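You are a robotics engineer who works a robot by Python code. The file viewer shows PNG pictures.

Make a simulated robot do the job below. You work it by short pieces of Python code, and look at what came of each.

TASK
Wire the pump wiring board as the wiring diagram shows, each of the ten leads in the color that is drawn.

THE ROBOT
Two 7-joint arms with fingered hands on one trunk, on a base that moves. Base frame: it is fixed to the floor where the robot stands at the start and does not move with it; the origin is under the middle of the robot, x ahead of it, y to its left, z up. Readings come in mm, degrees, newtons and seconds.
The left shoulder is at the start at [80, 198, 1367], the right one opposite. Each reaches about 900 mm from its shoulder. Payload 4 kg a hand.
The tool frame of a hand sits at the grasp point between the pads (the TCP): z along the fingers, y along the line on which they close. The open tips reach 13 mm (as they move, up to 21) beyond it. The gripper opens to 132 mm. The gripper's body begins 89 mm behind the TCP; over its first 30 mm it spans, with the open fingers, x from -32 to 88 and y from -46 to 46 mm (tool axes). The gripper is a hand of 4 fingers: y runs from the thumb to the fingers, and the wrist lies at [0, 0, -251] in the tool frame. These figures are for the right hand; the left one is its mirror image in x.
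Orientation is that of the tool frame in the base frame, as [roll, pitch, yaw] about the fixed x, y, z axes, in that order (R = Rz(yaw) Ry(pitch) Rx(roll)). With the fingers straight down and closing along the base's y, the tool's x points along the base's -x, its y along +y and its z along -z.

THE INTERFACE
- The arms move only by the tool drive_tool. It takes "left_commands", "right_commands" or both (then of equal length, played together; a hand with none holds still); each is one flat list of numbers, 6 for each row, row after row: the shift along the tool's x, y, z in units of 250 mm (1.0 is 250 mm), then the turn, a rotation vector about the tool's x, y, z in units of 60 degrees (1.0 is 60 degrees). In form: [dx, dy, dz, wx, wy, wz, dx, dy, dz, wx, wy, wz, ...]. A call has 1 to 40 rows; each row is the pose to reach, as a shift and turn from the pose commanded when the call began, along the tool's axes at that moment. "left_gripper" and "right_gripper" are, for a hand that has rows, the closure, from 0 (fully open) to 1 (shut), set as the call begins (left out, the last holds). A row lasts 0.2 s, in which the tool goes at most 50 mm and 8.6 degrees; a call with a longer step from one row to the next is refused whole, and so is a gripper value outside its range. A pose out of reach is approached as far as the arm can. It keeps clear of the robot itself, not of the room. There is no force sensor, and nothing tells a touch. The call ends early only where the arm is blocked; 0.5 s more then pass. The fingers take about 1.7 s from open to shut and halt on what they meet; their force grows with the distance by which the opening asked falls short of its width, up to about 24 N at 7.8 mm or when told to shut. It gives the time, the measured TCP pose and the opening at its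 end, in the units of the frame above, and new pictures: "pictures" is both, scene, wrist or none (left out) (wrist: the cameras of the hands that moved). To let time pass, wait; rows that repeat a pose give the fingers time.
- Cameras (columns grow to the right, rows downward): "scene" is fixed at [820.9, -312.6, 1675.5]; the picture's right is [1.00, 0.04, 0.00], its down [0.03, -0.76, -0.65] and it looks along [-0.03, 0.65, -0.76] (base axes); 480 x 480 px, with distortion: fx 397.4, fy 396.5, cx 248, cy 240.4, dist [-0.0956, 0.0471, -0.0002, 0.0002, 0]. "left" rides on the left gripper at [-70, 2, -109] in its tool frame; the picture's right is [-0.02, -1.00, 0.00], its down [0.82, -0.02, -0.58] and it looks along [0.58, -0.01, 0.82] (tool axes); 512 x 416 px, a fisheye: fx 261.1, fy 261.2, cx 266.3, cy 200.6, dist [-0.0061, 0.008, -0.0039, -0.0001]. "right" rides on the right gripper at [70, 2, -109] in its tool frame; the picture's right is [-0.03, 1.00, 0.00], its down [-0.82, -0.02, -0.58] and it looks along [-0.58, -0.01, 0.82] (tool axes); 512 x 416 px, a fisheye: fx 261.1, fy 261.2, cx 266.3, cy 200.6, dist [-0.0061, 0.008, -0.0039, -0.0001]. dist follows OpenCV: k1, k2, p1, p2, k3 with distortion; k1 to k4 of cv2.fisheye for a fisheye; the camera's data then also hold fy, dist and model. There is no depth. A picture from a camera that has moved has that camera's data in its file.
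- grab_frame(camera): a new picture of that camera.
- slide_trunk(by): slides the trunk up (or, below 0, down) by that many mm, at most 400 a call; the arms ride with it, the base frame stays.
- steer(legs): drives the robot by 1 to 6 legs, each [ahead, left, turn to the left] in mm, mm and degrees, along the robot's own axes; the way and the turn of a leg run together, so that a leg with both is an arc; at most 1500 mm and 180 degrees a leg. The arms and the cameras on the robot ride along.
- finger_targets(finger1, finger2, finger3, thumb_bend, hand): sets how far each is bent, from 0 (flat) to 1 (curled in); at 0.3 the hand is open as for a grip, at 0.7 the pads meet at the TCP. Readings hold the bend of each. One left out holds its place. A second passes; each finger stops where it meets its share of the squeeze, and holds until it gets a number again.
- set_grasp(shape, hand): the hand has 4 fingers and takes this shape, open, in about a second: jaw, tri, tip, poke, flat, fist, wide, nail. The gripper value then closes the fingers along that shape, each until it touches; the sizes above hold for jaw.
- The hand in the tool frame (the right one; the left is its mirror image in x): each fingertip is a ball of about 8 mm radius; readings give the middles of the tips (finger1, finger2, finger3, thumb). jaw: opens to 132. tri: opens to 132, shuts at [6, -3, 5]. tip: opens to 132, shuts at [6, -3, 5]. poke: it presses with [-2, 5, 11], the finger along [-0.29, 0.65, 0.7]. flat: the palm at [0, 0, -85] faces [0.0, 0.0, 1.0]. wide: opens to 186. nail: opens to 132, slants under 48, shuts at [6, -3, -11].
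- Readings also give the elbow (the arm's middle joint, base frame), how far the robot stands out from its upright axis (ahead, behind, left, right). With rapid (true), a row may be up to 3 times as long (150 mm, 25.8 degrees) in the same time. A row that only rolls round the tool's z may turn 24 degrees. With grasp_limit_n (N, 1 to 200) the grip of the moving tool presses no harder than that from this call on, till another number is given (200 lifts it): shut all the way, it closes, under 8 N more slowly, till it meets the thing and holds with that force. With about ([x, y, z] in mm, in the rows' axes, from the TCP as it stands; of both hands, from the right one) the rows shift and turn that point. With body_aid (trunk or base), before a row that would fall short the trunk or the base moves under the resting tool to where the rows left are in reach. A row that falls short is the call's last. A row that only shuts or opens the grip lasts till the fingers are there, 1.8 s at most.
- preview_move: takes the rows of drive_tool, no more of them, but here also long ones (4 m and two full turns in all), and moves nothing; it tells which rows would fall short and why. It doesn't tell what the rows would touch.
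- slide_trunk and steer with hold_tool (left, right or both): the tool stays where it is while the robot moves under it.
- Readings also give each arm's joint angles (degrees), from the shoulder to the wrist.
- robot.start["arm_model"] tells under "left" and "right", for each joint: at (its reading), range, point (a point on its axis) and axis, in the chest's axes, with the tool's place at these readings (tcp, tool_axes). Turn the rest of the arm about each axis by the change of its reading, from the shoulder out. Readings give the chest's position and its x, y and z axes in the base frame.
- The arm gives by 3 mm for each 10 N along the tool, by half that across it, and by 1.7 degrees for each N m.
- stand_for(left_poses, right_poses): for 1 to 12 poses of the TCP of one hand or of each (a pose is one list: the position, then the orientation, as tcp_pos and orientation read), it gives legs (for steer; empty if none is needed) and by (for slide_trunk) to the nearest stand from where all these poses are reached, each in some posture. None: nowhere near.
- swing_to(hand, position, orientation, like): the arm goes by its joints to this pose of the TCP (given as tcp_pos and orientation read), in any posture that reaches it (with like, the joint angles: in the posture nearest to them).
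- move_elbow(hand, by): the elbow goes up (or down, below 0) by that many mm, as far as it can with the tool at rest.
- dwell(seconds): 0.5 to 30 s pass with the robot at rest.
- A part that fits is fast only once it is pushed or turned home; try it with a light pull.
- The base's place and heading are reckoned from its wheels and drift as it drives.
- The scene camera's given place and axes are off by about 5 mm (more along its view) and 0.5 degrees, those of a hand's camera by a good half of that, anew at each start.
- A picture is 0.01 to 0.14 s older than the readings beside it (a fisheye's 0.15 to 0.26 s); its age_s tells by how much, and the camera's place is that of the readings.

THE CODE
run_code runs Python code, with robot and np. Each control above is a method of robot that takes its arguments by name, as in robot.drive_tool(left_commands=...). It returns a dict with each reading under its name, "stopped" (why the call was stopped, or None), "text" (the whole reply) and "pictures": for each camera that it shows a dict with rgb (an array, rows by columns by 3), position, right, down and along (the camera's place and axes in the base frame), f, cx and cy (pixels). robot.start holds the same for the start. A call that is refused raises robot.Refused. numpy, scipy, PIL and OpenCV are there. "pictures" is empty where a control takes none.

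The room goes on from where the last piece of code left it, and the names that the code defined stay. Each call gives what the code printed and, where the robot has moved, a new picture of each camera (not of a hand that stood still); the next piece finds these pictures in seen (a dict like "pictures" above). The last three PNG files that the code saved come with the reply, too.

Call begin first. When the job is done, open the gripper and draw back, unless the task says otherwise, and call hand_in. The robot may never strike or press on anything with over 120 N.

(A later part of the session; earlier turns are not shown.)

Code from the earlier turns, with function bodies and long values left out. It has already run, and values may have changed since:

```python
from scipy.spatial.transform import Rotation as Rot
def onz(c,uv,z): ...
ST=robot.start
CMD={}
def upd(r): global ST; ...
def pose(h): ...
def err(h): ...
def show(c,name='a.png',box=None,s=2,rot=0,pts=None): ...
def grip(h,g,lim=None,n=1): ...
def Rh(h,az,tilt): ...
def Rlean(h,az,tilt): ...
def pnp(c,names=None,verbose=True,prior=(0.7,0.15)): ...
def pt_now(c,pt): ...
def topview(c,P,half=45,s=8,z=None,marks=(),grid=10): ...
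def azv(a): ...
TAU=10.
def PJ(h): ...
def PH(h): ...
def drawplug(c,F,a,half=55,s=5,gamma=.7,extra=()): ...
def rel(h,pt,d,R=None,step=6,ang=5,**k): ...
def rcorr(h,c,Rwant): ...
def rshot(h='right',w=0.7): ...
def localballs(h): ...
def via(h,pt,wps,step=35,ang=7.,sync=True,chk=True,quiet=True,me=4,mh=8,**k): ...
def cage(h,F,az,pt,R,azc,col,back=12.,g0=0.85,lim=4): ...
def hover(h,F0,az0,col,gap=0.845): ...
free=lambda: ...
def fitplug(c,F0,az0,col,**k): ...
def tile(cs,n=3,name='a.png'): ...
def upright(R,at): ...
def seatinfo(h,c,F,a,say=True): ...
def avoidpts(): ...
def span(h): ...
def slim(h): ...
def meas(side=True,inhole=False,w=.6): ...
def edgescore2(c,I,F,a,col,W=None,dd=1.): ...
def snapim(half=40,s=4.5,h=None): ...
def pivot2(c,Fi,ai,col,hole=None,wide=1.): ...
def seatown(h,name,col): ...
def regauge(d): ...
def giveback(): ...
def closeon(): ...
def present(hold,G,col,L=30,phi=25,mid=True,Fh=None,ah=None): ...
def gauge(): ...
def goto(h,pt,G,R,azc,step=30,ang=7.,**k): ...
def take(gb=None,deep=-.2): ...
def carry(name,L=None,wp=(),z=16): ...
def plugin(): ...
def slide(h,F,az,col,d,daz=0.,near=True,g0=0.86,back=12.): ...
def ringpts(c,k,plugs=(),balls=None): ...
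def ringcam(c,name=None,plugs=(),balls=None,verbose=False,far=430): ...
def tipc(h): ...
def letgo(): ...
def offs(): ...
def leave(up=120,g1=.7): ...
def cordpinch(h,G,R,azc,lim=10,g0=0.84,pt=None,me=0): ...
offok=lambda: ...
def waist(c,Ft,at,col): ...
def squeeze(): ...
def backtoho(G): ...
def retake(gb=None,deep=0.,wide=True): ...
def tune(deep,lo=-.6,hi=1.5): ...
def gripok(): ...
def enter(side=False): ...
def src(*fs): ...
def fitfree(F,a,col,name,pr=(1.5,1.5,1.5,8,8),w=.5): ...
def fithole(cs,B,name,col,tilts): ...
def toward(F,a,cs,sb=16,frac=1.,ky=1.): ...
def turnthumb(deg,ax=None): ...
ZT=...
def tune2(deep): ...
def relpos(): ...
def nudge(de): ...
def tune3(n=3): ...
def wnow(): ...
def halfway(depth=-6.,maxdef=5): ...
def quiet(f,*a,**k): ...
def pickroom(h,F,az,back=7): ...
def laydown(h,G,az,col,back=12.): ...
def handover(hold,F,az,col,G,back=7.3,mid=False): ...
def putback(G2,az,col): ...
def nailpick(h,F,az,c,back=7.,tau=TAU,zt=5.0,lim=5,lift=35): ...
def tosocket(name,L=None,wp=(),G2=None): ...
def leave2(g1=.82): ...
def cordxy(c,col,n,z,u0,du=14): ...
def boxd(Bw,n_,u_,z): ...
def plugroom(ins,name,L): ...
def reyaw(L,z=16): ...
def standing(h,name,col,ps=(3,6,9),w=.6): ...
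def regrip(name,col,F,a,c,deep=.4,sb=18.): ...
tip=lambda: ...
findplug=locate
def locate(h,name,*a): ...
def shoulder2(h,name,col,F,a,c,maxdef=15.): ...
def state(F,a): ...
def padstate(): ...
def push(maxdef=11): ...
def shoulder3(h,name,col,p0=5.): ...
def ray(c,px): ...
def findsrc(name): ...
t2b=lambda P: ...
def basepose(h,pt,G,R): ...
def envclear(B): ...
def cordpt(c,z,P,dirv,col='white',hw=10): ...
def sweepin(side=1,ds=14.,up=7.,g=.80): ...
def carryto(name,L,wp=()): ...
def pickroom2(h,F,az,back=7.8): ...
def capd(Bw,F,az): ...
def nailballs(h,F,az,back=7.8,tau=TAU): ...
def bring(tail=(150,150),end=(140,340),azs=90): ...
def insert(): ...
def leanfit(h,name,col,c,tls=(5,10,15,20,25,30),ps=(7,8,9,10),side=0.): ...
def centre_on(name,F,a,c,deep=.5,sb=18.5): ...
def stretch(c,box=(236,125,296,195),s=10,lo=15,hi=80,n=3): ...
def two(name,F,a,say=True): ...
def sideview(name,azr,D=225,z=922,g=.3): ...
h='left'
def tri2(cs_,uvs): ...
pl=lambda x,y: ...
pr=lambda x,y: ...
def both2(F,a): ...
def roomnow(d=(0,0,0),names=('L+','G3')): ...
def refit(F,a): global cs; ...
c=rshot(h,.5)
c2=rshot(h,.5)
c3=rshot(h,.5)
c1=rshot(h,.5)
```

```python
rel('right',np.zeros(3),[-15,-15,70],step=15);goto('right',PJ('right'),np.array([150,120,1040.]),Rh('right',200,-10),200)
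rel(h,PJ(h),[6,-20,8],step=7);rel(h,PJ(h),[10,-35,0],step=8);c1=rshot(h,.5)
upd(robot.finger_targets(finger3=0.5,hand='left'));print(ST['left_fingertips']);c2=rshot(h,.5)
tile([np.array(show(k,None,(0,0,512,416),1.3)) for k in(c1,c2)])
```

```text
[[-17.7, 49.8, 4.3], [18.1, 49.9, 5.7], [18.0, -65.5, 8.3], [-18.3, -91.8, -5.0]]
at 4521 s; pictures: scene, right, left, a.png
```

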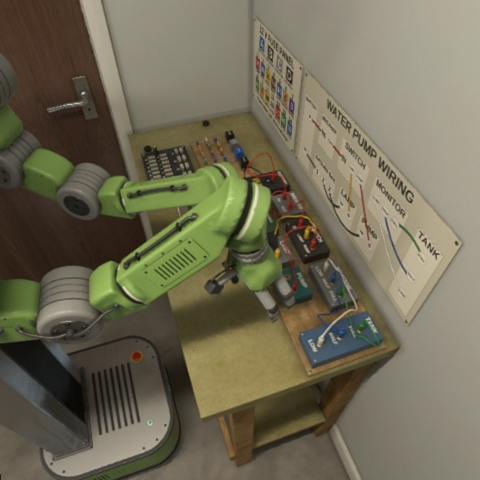

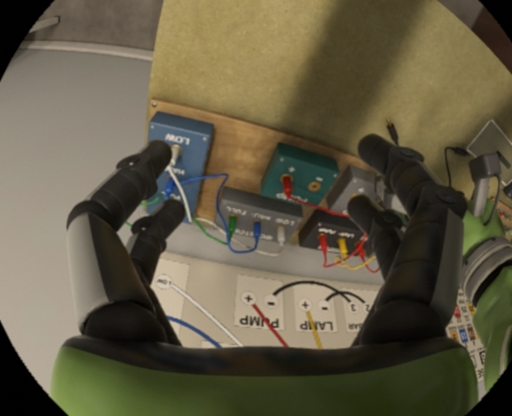

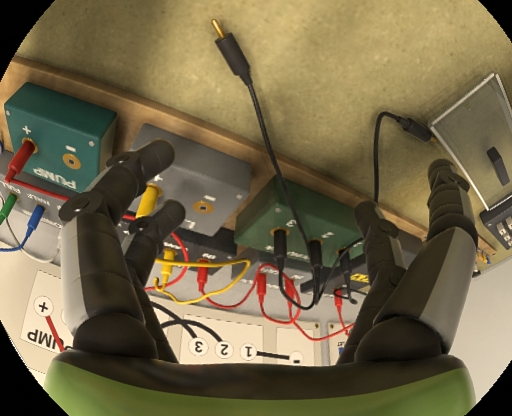

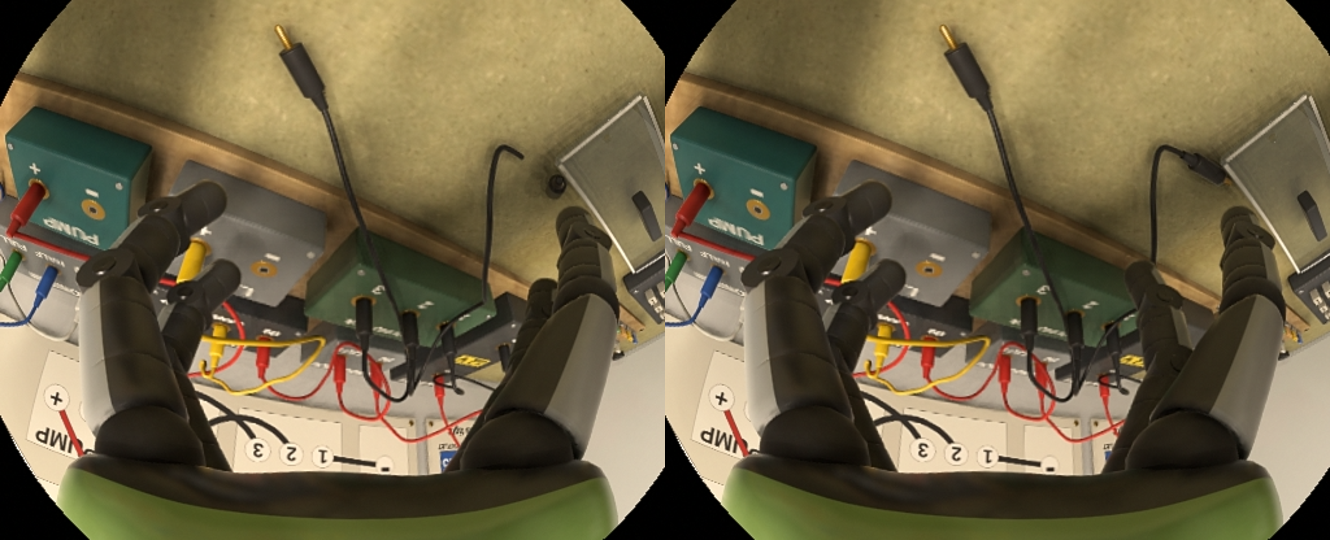

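```python
rel(h,PJ(h),[0,0,45],step=9);upd(robot.set_grasp(shape='jaw',hand=h));grip(h,.4,lim=200)
goto(h,PJ(h),np.array([175,440,945.]),Rh(h,200,-15),200);c=pnp(rshot(h,.6),free(),verbose=False)
tile([np.array(show(c,None,(0,0,512,416),2))])
```

```text
at 4527 s; pictures: scene, left, a.png
```

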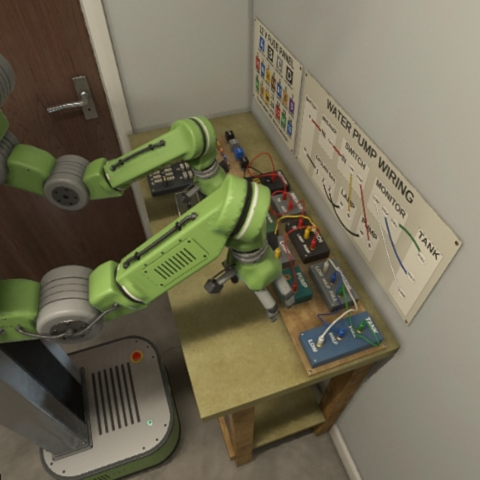

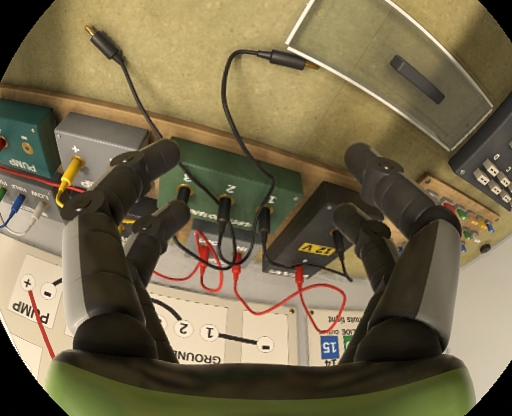

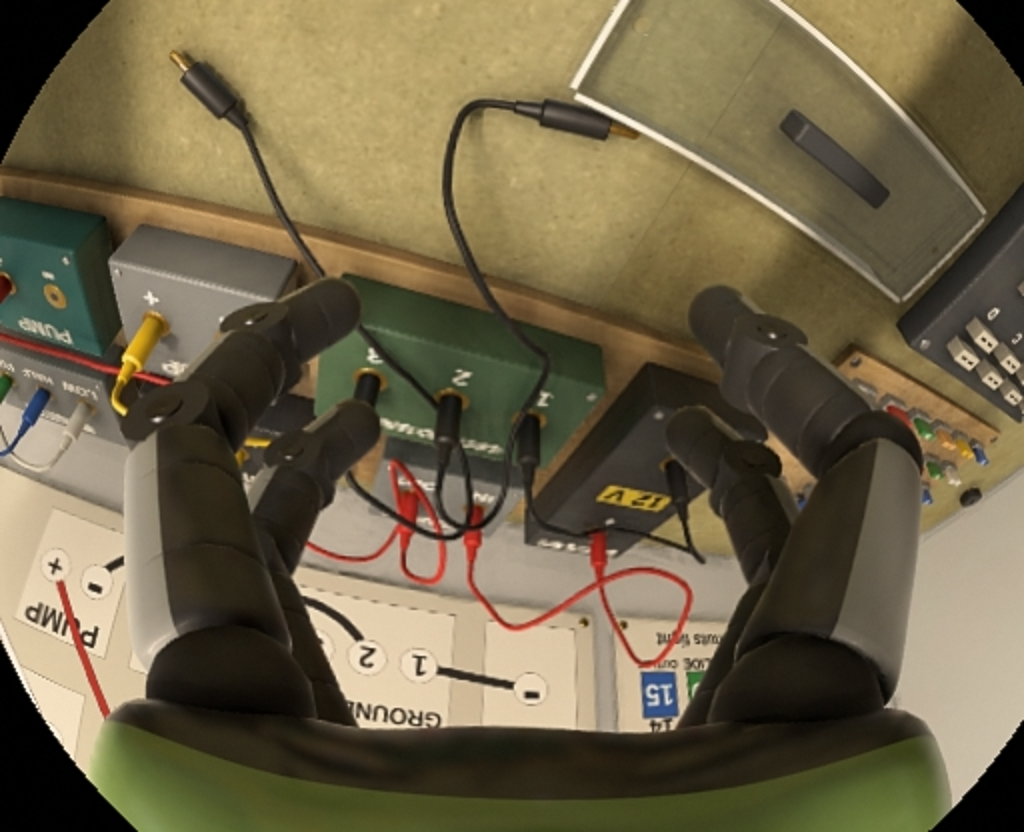

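```python
FA,azA=findplug(c,(304,64),(271,57),'black');FB,azB=findplug(c,(95,34),(114,54),'black')
for nm,px in(('corner',(287,46)),('far corner',(449,150)),('far2',(492,107))): print(nm,onz(c,np.array([px],float),ZT+4)[0].round(1),onz(c,np.array([px],float),ZT+10)[0].round(1))
tile([topview(c,np.array([185,410.]),half=100,s=4.5,marks=[FA,FB],grid=20)])
```

```text
plug [152.4 462.5 857.4] 105.8 0.66
plug [174.8 303.9 857.4] -126.1 0.79
corner [147.5 447.4 856. ] [145.9 446.3 862. ]
far corner [160.8 643.2 856. ] [158.8 635.8 862. ]
far2 [ 92.8 648.3 856. ] [ 93.1 640.7 862. ]
at 4527 s; pictures: a.png
```

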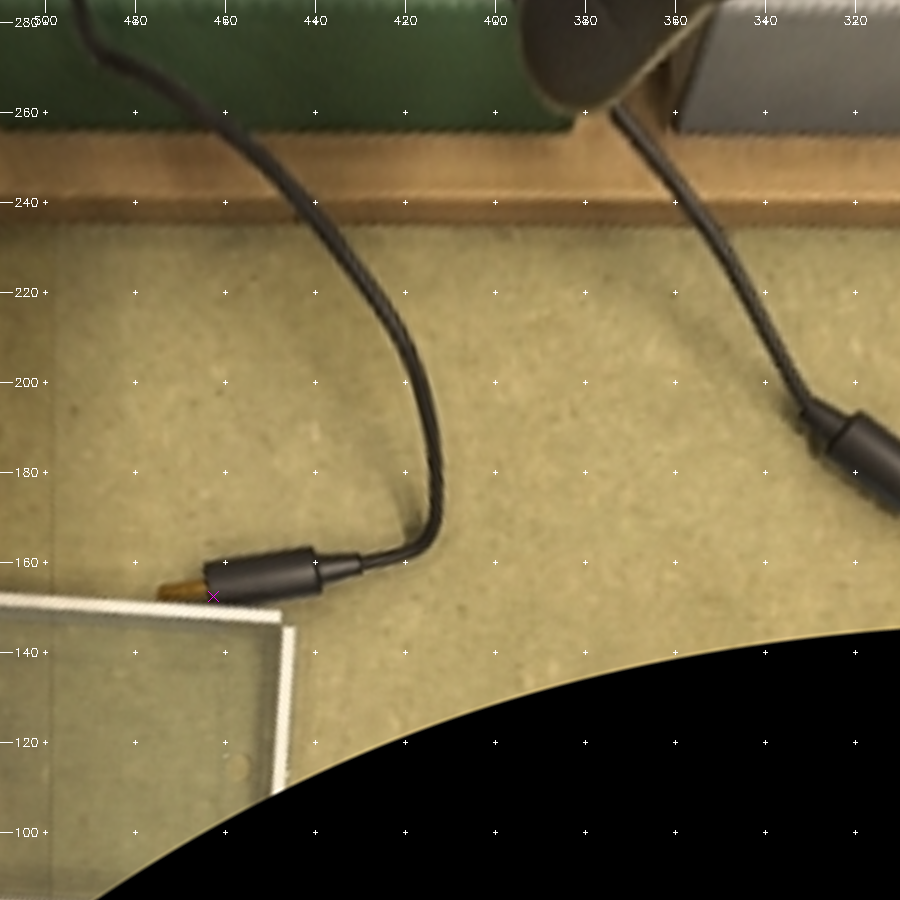

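```python
Fp=np.array([155.3,463.5,857.35]);azp=98.
c=cage(h,Fp,azp,PJ(h),Rh(h,azp,-15),azp,'black',back=30.,g0=.86,lim=4)
tile([np.array(show(c,None,(0,0,512,416),1.5))])
```

```text
cage [1.59 0.78 2.43] [[-17.8, 6.1, 5.1], [17.4, 4.7, 5.7], [18.1, -7.0, 4.0], [-18.7, -3.9, 4.4]]
at 4539 s; pictures: scene, left, a.png
```

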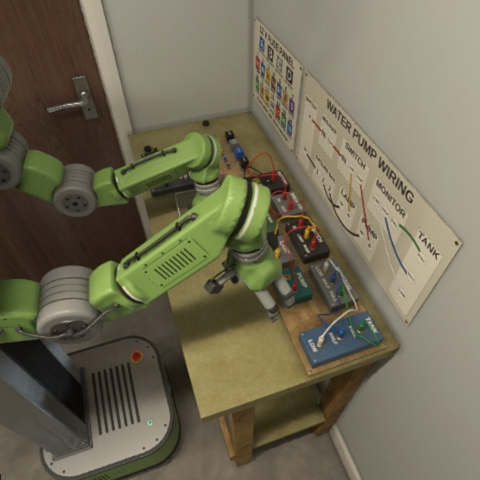

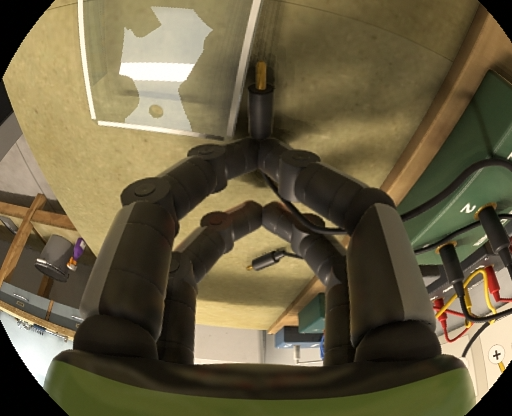

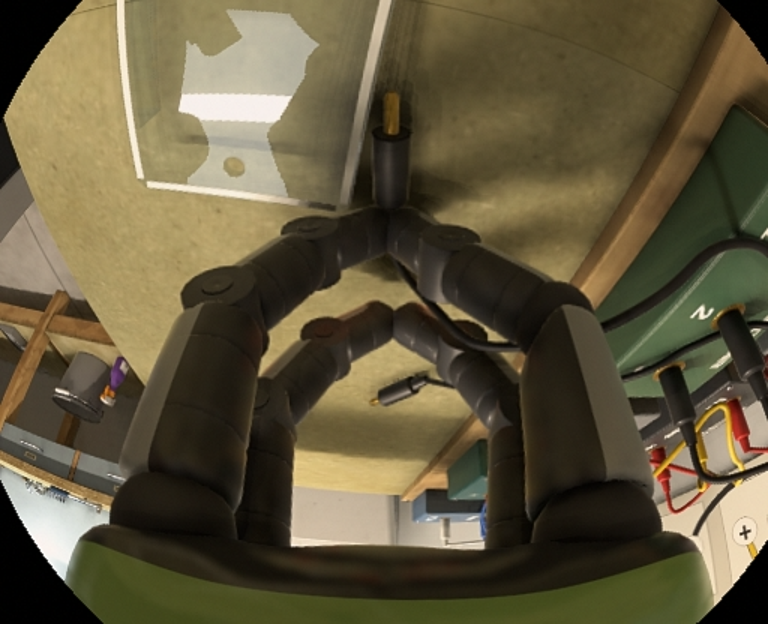

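```python
print(err(h)[0]);P0,R0=CMD[h];G0=P0+R0@PJ(h);print(G0,pt_now(c,PJ(h)))
rel(h,PJ(h),[0,0,-1.2],step=1);rel(h,PJ(h),[2,-14,0],step=3.5);c=rshot(h,.5);print(err(h)[0],pt_now(c,PJ(h)))
tile([np.array(show(c,None,(0,0,512,416),1.5))])
```

```text
[-0.56 -0.42  3.34]
[162.4  435.36 862.61] [161.07 434.57 865.03]
[-1.48 -3.24  1.64] [161.71 418.07 861.93]
at 4542 s; pictures: scene, left, a.png
```

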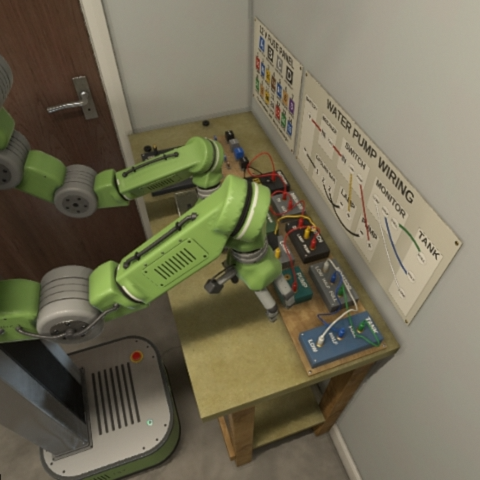

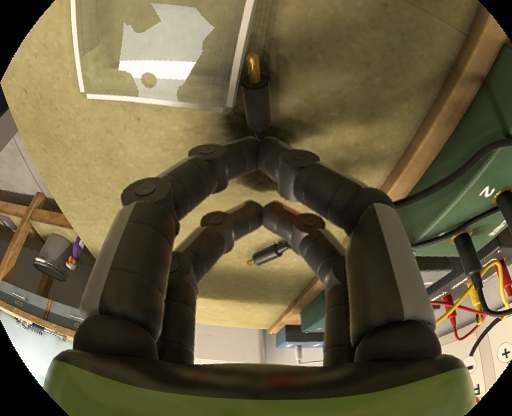

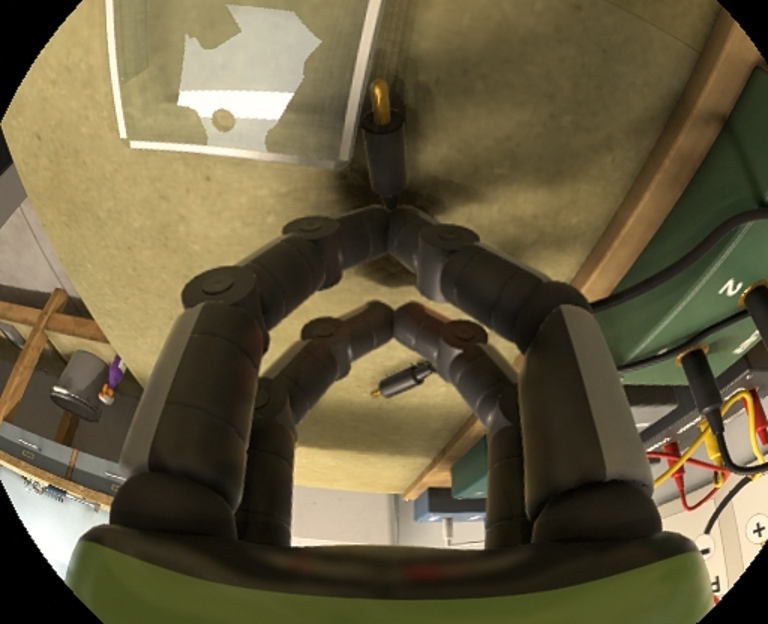

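```python
rel(h,PJ(h),[2,-14,0],step=3.5);c1=rshot(h,.5);rel(h,PJ(h),[2,-14,0],step=3.5);c=rshot(h,.5);print(err(h)[0],pt_now(c,PJ(h)))
tile([np.array(show(k,None,(0,0,512,416),1.3)) for k in(c1,c)])
```

```text
[-0.36 -1.26  0.84] [166.88 391.   862.1 ]
at 4546 s; pictures: scene, left, a.png
```

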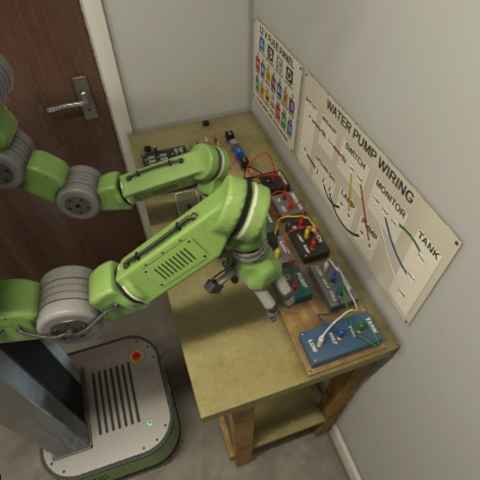

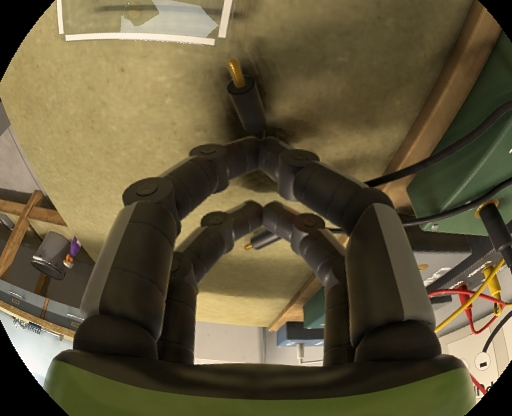

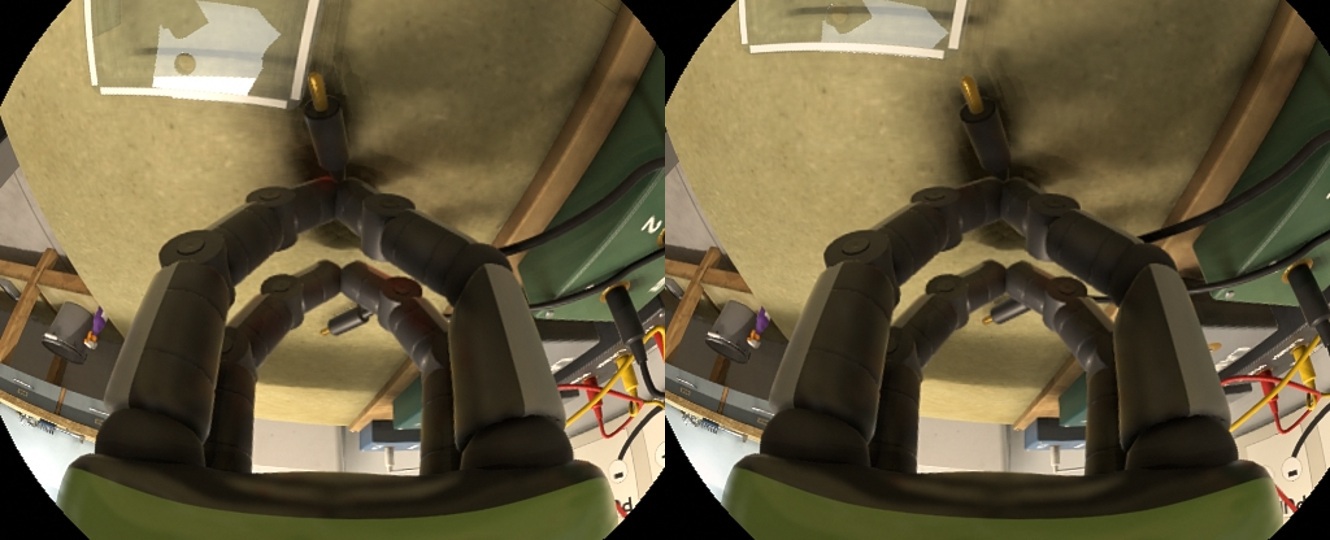

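```python
P0,R0=CMD[h];G0=P0+R0@PJ(h)
via(h,PJ(h),[(G0+[4,0,0],Rh(h,130,-15)),(G0+[9,2,0],Rh(h,160,-15))],step=5,ang=5,sync=False,me=-5);c1=rshot(h,.5);print(err(h)[0])
via(h,PJ(h),[(G0+[14,5,0],Rh(h,185,-15)),(G0+[18,8,0],Rh(h,210,-15))],step=5,ang=5,sync=False,me=-5);c=rshot(h,.5);print(err(h)[0])
tile([np.array(show(k,None,(0,0,512,416),1.3)) for k in(c1,c)])
```

```text
[-1.03 -0.02  1.15]
[-0.42 -1.5   1.25]
at 4552 s; pictures: scene, left, a.png
```

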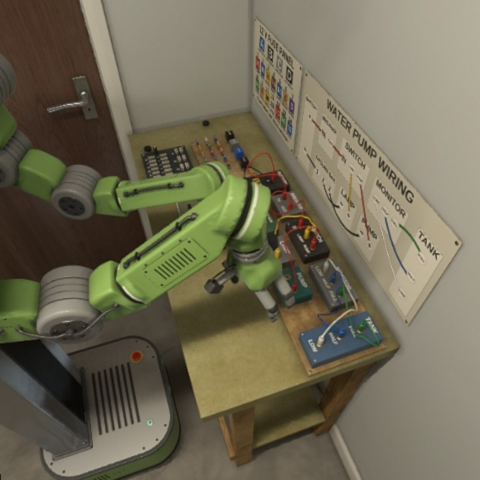

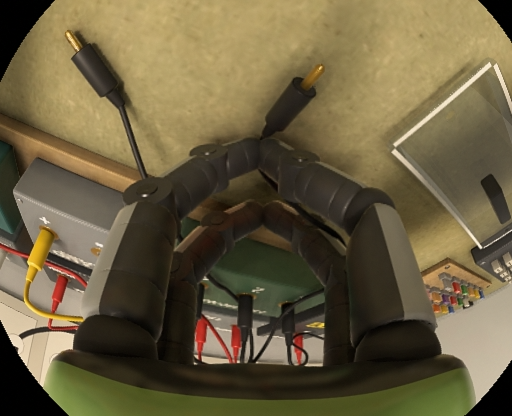

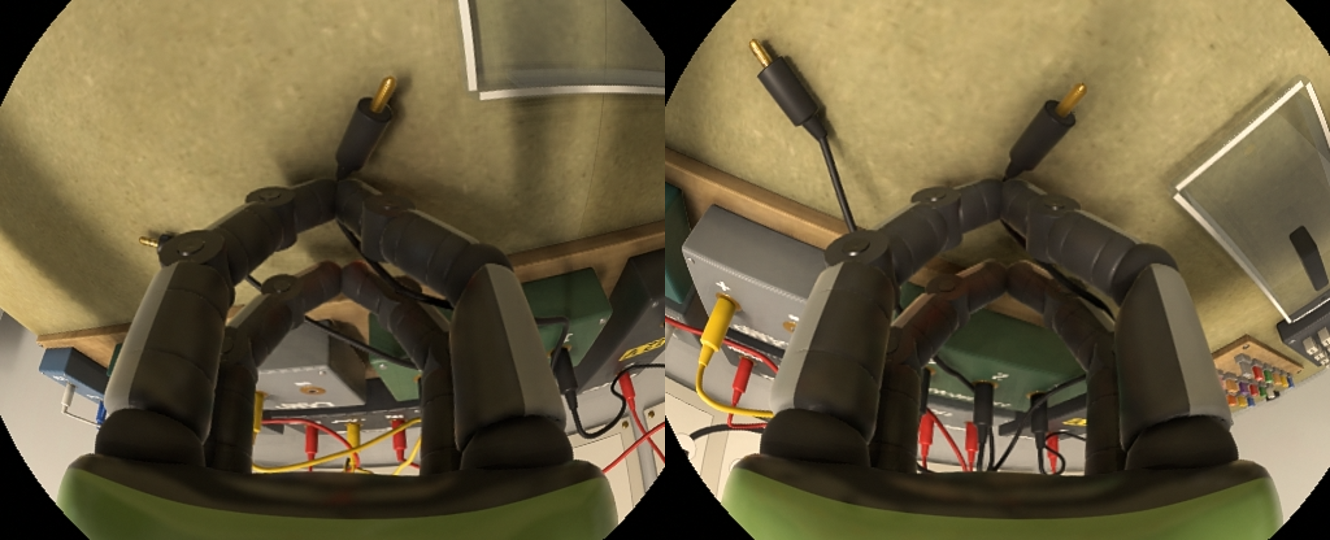

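```python
rel(h,PJ(h),[0,0,20],step=5);c1=rshot(h,.5);rel(h,PJ(h),[-10,0,40],step=8);grip(h,.5,lim=200);c=pnp(rshot(h,.6),free(),verbose=False)
tile([np.array(show(k,None,(0,0,512,416),1.3)) for k in(c1,c)])
```

```text
at 4557 s; pictures: scene, left, a.png
```

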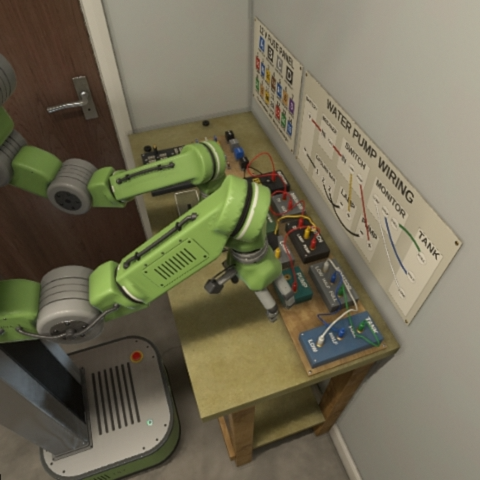

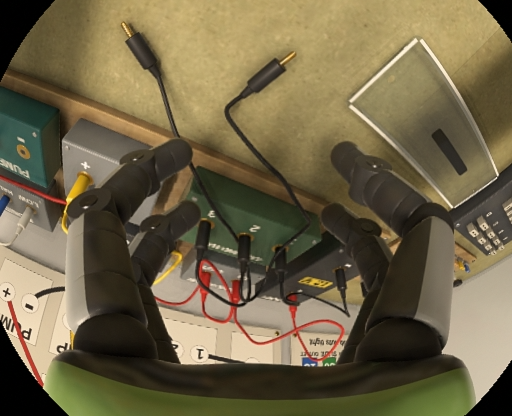

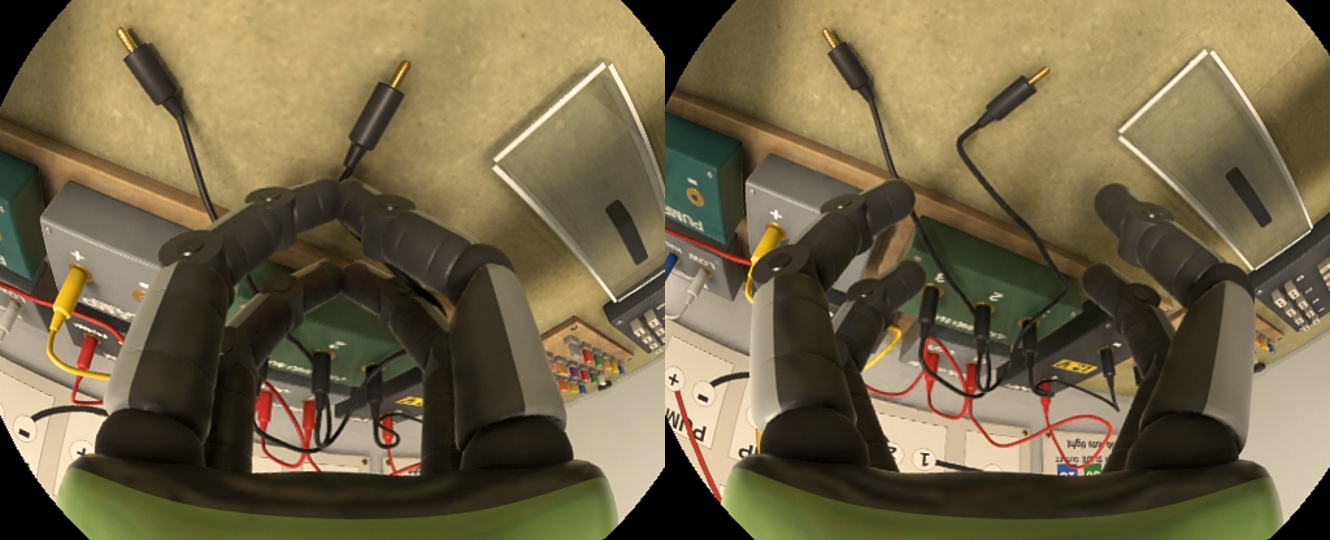

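```python
FA,azA=findplug(c,(281,62),(252,85),'black');print(FA,azA)
azA%=360
c=cage(h,FA,azA,PJ(h),Rh(h,azA,-15),azA,'black',back=11.,g0=.86,lim=4);P0,R0=CMD[h];G0=P0+R0@PJ(h)
Q=(FA-azv(azA)*11)[:2];T=np.array([166,386.])-azv(222)[:2]*11;d=T-Q;print(d)
c1=c
via(h,PJ(h),[(G0+np.r_[d*k/3,.5],Rh(h,azA+(226-azA)*k/3,-15)) for k in(1,2,3)],step=6,ang=5,sync=False,me=-4);c2=rshot(h,.5)
grip(h,.86,lim=200);rel(h,PJ(h),[0,0,20],step=5);rel(h,PJ(h),[0,0,30],step=10);c=rshot(h,.6)
FA,azA,sc=fitplug(c,np.array([166,386,857.35]),222,'black');print(FA,azA,sc)
tile([np.array(show(k,None,(0,0,512,416),1.1)) for k in(c1,c2,c)],3)
```

```text
plug [149.9 395.9 857.4] 164.5 0.71
[149.92 395.9  857.35] 164.48420003254375
cage [0.47 0.25 1.  ] [[-18.3, 9.6, 5.0], [18.4, 7.3, 5.3], [18.0, -4.9, 6.1], [-18.2, -8.5, 5.0]]
[13.65  0.41]
[171.91 381.55 857.35] 261.82630596722925 0.6275075632011136
at 4575 s; pictures: scene, left, a.png
```

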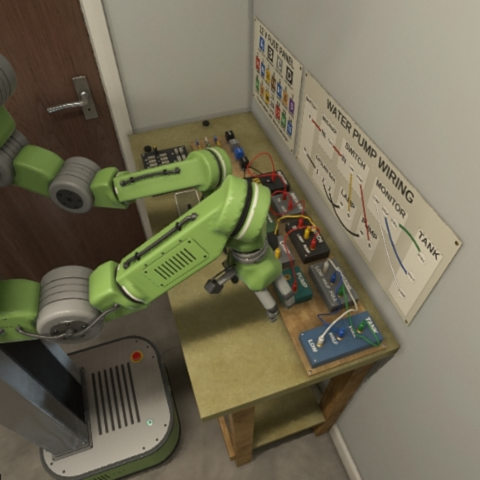

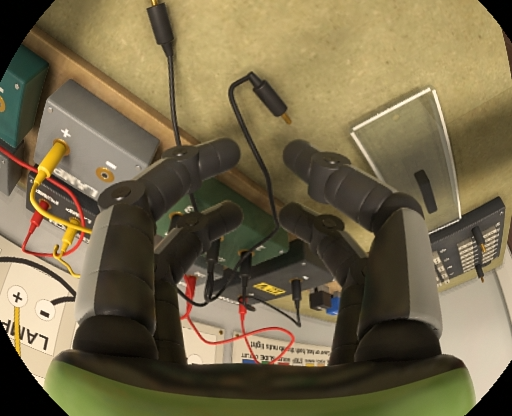

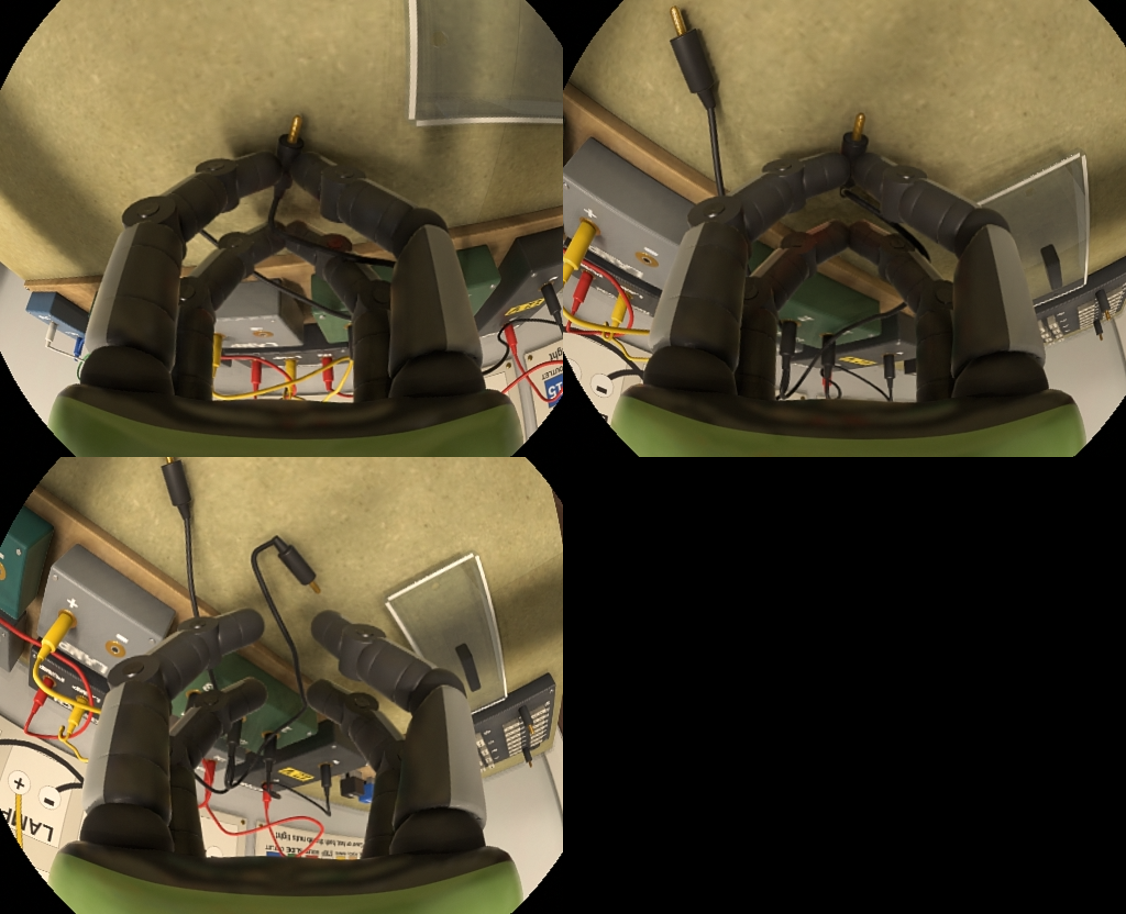

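```python
FA,azA=findplug(c,(282,113),(259,88),'black');azA%=360
Bw=nailballs('left',FA,azA);print(pickroom2('left',FA,azA),[boxd(Bw,(78,152),(443,645),zt) for zt in(858,864)])
print('B plug',np.min(np.linalg.norm(Bw[:,None,:3]-(FB-azv(azB)*np.arange(-12,34,4)[:,None])[None],axis=2)-Bw[:,3:4])-5.3)
c,FA,azA,sc=hover('left',FA,azA,'black');tile([np.array(show(c,None,(0,0,512,416),1.5)),drawplug(c,FA,azv(azA),half=45,s=4)])
```

```text
plug [175.5 407.6 857.4] 83.2 0.78
[13.5, 9.7] [4.2, -0.3]
B plug 52.70477409406172
plug [175.04 404.98 857.35] 78.7 0.75
at 4581 s; pictures: scene, left, a.png
```

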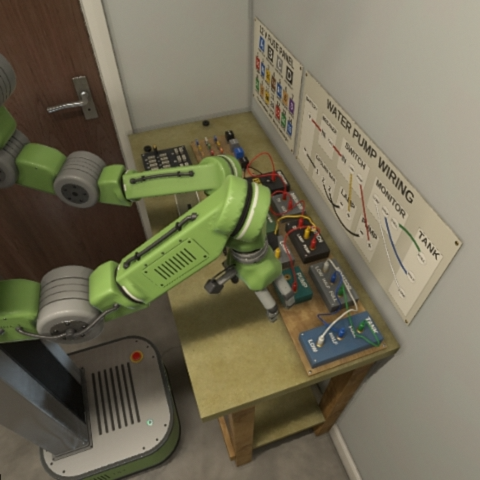

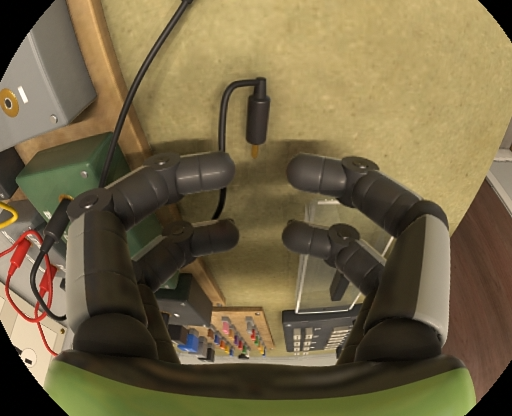

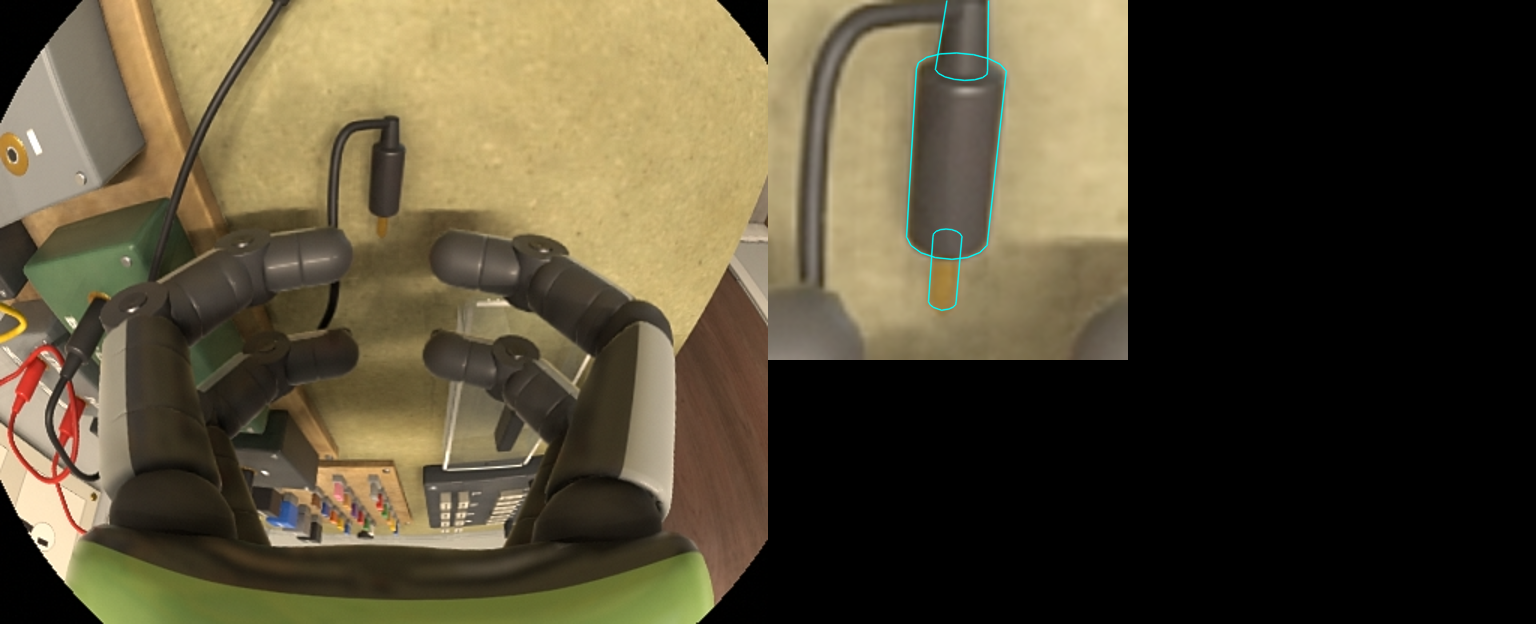

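```python
grip(h,.88,lim=200);print(span(h));c=rshot(h,.5);FA,azA,sc=fitplug(c,FA,azA,'black');print(FA,azA,sc)
side=azv(azA+90);R=Rlean(h,azA,TAU);G=FA-azv(azA)*7.8+side*1.;G[2]=ZT+5+14
rel(h,PH(h),G-pt_now(c,PH(h)),rcorr(h,c,R),step=6);c=rshot(h,.5);FA,azA,sc=fitplug(c,FA,azA,'black');print(FA,azA,sc)
tile([np.array(show(c,None,(130,20,400,280),3)),drawplug(c,FA,azv(azA),half=45,s=4)])
```

```text
31.700000000000003
[174.64 403.6  857.35] 77.56688776604473 0.718317109739077
[172.28 394.21 857.35] 65.12946923852219 0.6827720613104655
at 4584 s; pictures: scene, left, a.png
```

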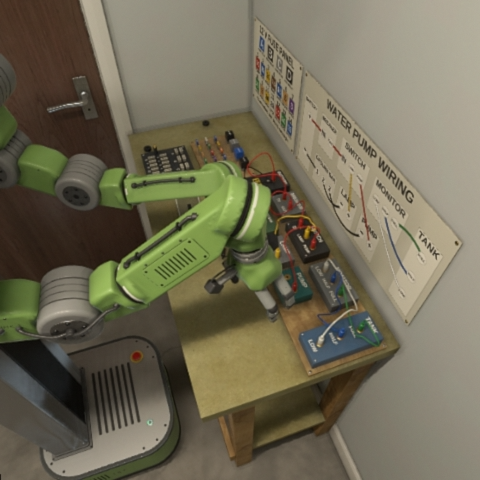

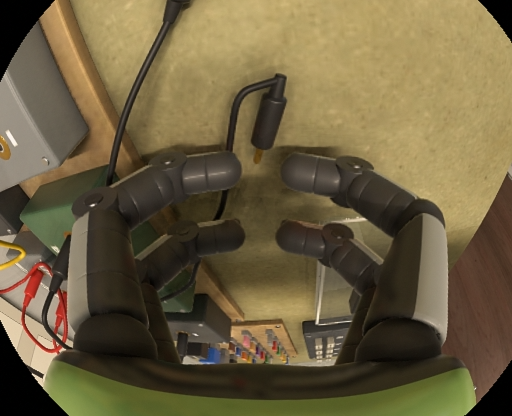

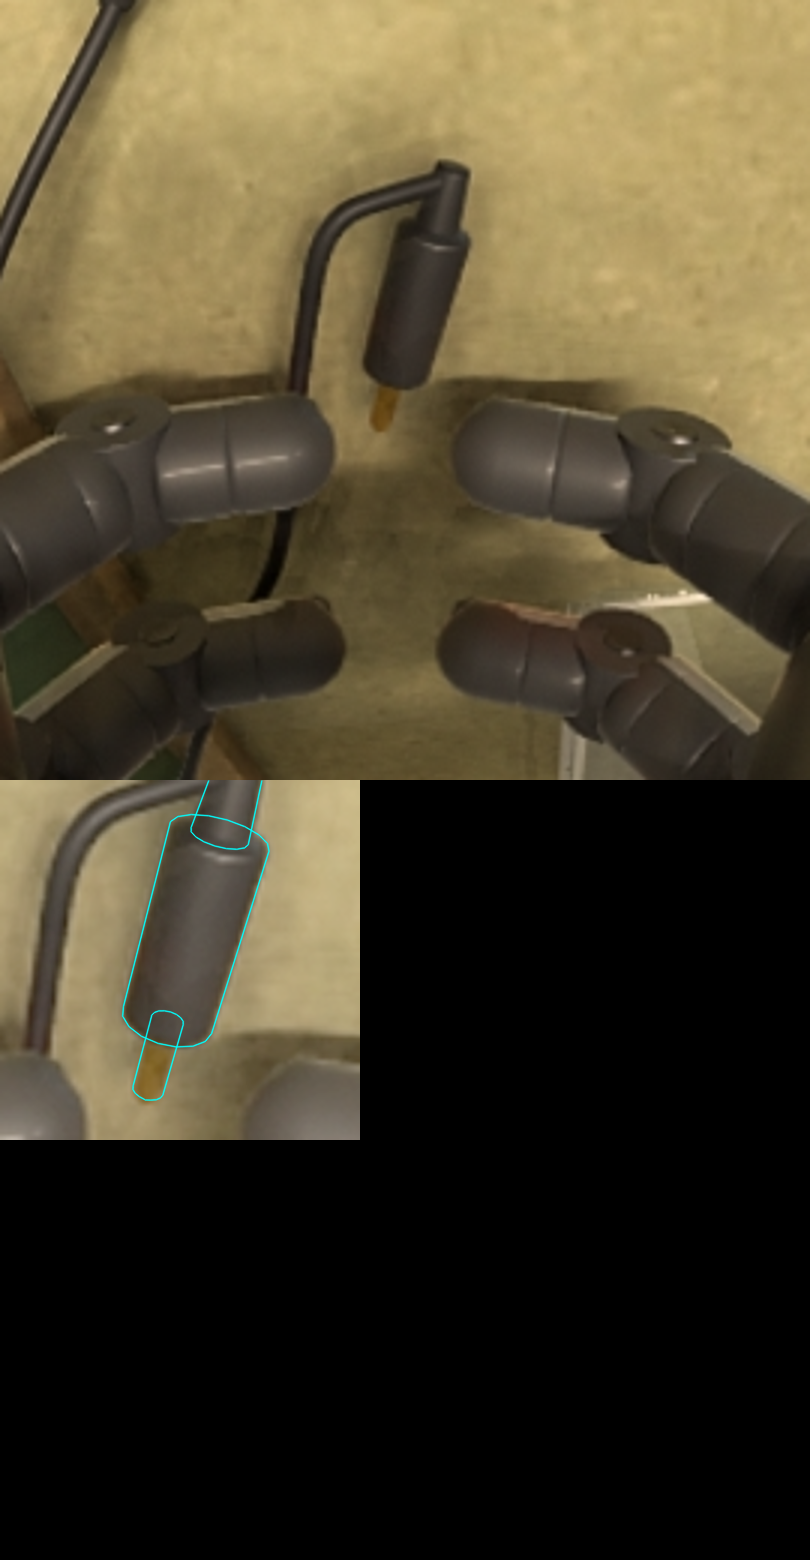

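```python
rel(h,PH(h),[0,0,55],step=9);upd(robot.set_grasp(shape='jaw',hand=h));grip(h,.3,lim=200);c=pnp(rshot(h,.6),free(),verbose=False)
FA,azA,sc=fitplug(c,FA,azA,'black');print(FA,azA,sc,ST['left_fingertips']);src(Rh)
tile([topview(c,np.array([185,400.]),half=80,s=5.5,marks=[FA],grid=20)])
```

```text
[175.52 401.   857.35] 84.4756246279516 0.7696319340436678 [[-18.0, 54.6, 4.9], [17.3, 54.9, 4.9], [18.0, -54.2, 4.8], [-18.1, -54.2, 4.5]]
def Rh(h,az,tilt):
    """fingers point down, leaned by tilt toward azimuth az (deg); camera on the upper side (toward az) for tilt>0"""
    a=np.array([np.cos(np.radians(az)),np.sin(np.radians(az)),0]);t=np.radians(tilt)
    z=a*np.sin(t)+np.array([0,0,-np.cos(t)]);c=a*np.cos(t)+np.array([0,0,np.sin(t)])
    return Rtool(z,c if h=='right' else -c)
at 4588 s; pictures: scene, left, a.png
```

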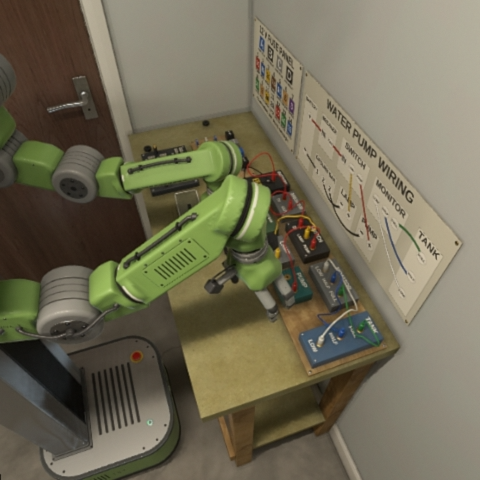

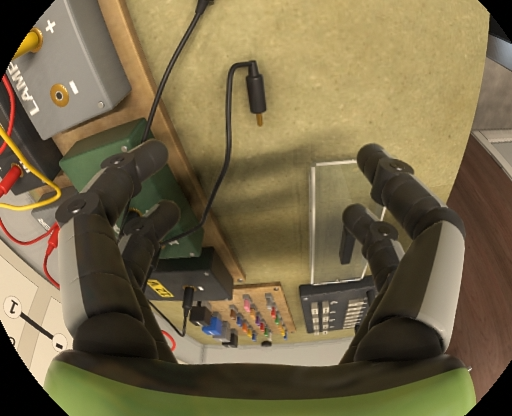

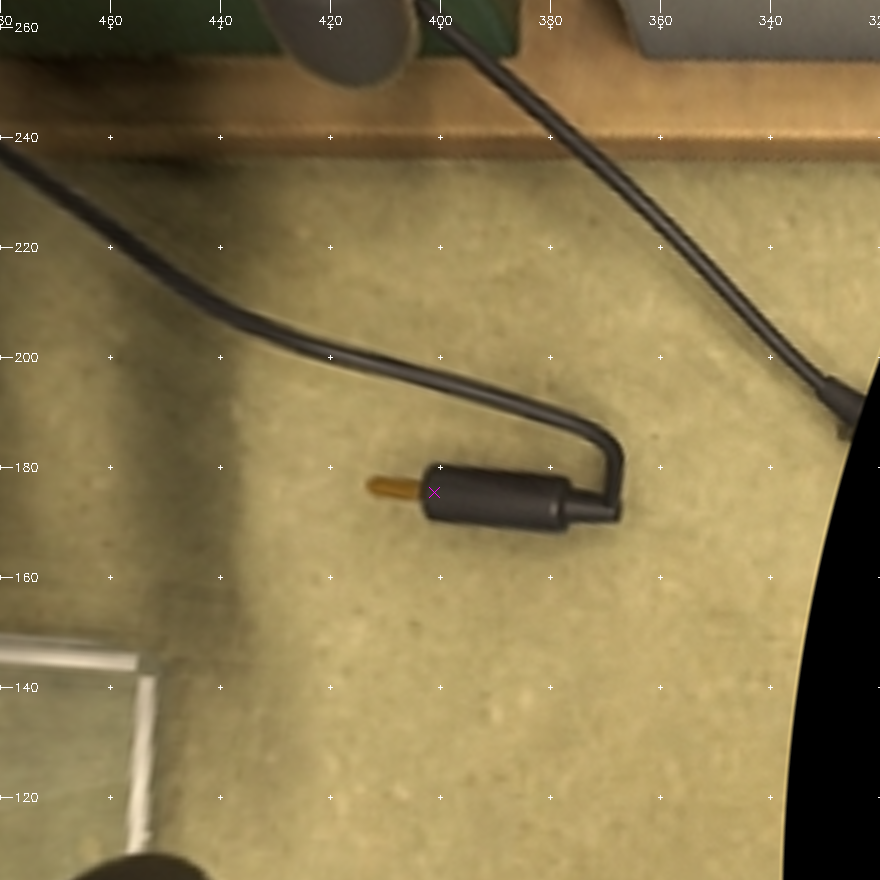

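```python
pt=np.array([-18.,-54.2,4.5]);R=Rh(h,172,-28)@Rot.from_euler('x',-12,degrees=True).as_matrix()
G=np.array([186.5,409,ZT+9.8]);goto(h,pt,G+[0,0,60],R,172);via(h,pt,[(G+[0,0,22],R)],step=12,me=0)
c=rshot(h,.5);rel(h,pt,G+[0,0,10]-pt_now(c,pt),rcorr(h,c,R),step=5);c1=rshot(h,.5);rel(h,pt,G-pt_now(c1,pt),step=3);c2=rshot(h,.5);print(pt_now(c2,pt)-G,err(h)[0])
tile([np.array(show(k,None,(200,20,512,280),2)) for k in(c1,c2)])
```

```text
[ 0.74  1.28 -0.4 ] [ 1.77 -0.92  1.16]
at 4597 s; pictures: scene, left, a.png
```

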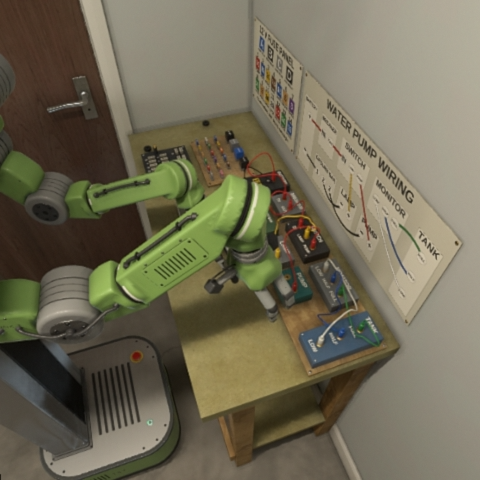

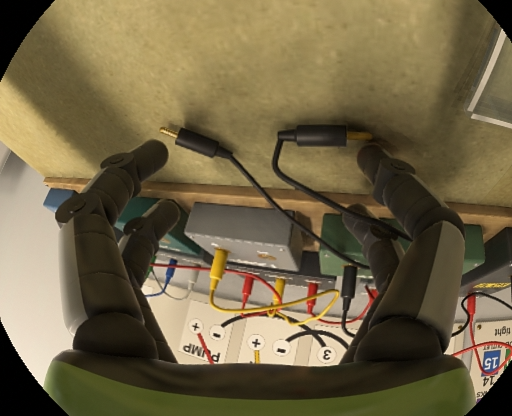

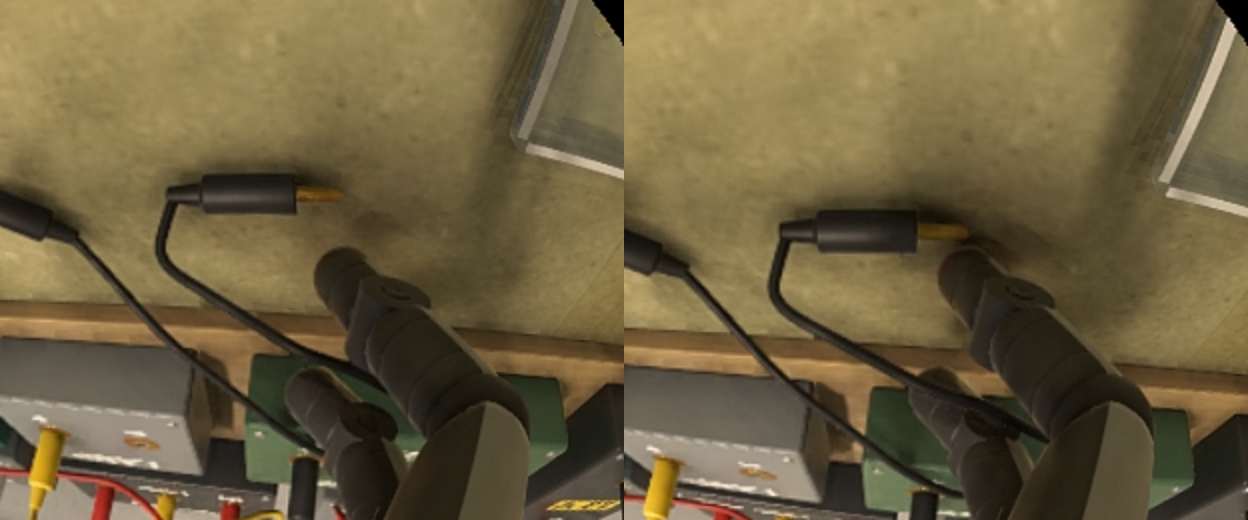

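```python
upd(robot.finger_targets(finger3=0.95,hand='left'));upd(robot.dwell(seconds=1.));print(ST['left_fingertips']);c1=rshot(h,.5)
P0,R0=CMD[h];G0=P0+R0@pt;H0=np.array([172,368.]);off=G0[:2]-pt_now(c1,pt)[:2]
wps=[(np.r_[H0+r_*azv(t_)[:2]+off,G0[2]],None) for r_,t_ in((39,76),(36,88),(34,102),(33,116))]
via(h,pt,wps,step=4,sync=False,me=-5,chk=False);c2=rshot(h,.5)
tile([np.array(show(k,None,(150,0,512,300),1.8)) for k in(c1,c2)])
```

```text
[[-18.0, 54.6, 4.9], [17.3, 54.9, 4.9], [18.4, 20.6, -26.8], [-18.3, -53.5, 5.4]]
at 4603 s; pictures: scene, left, a.png
```

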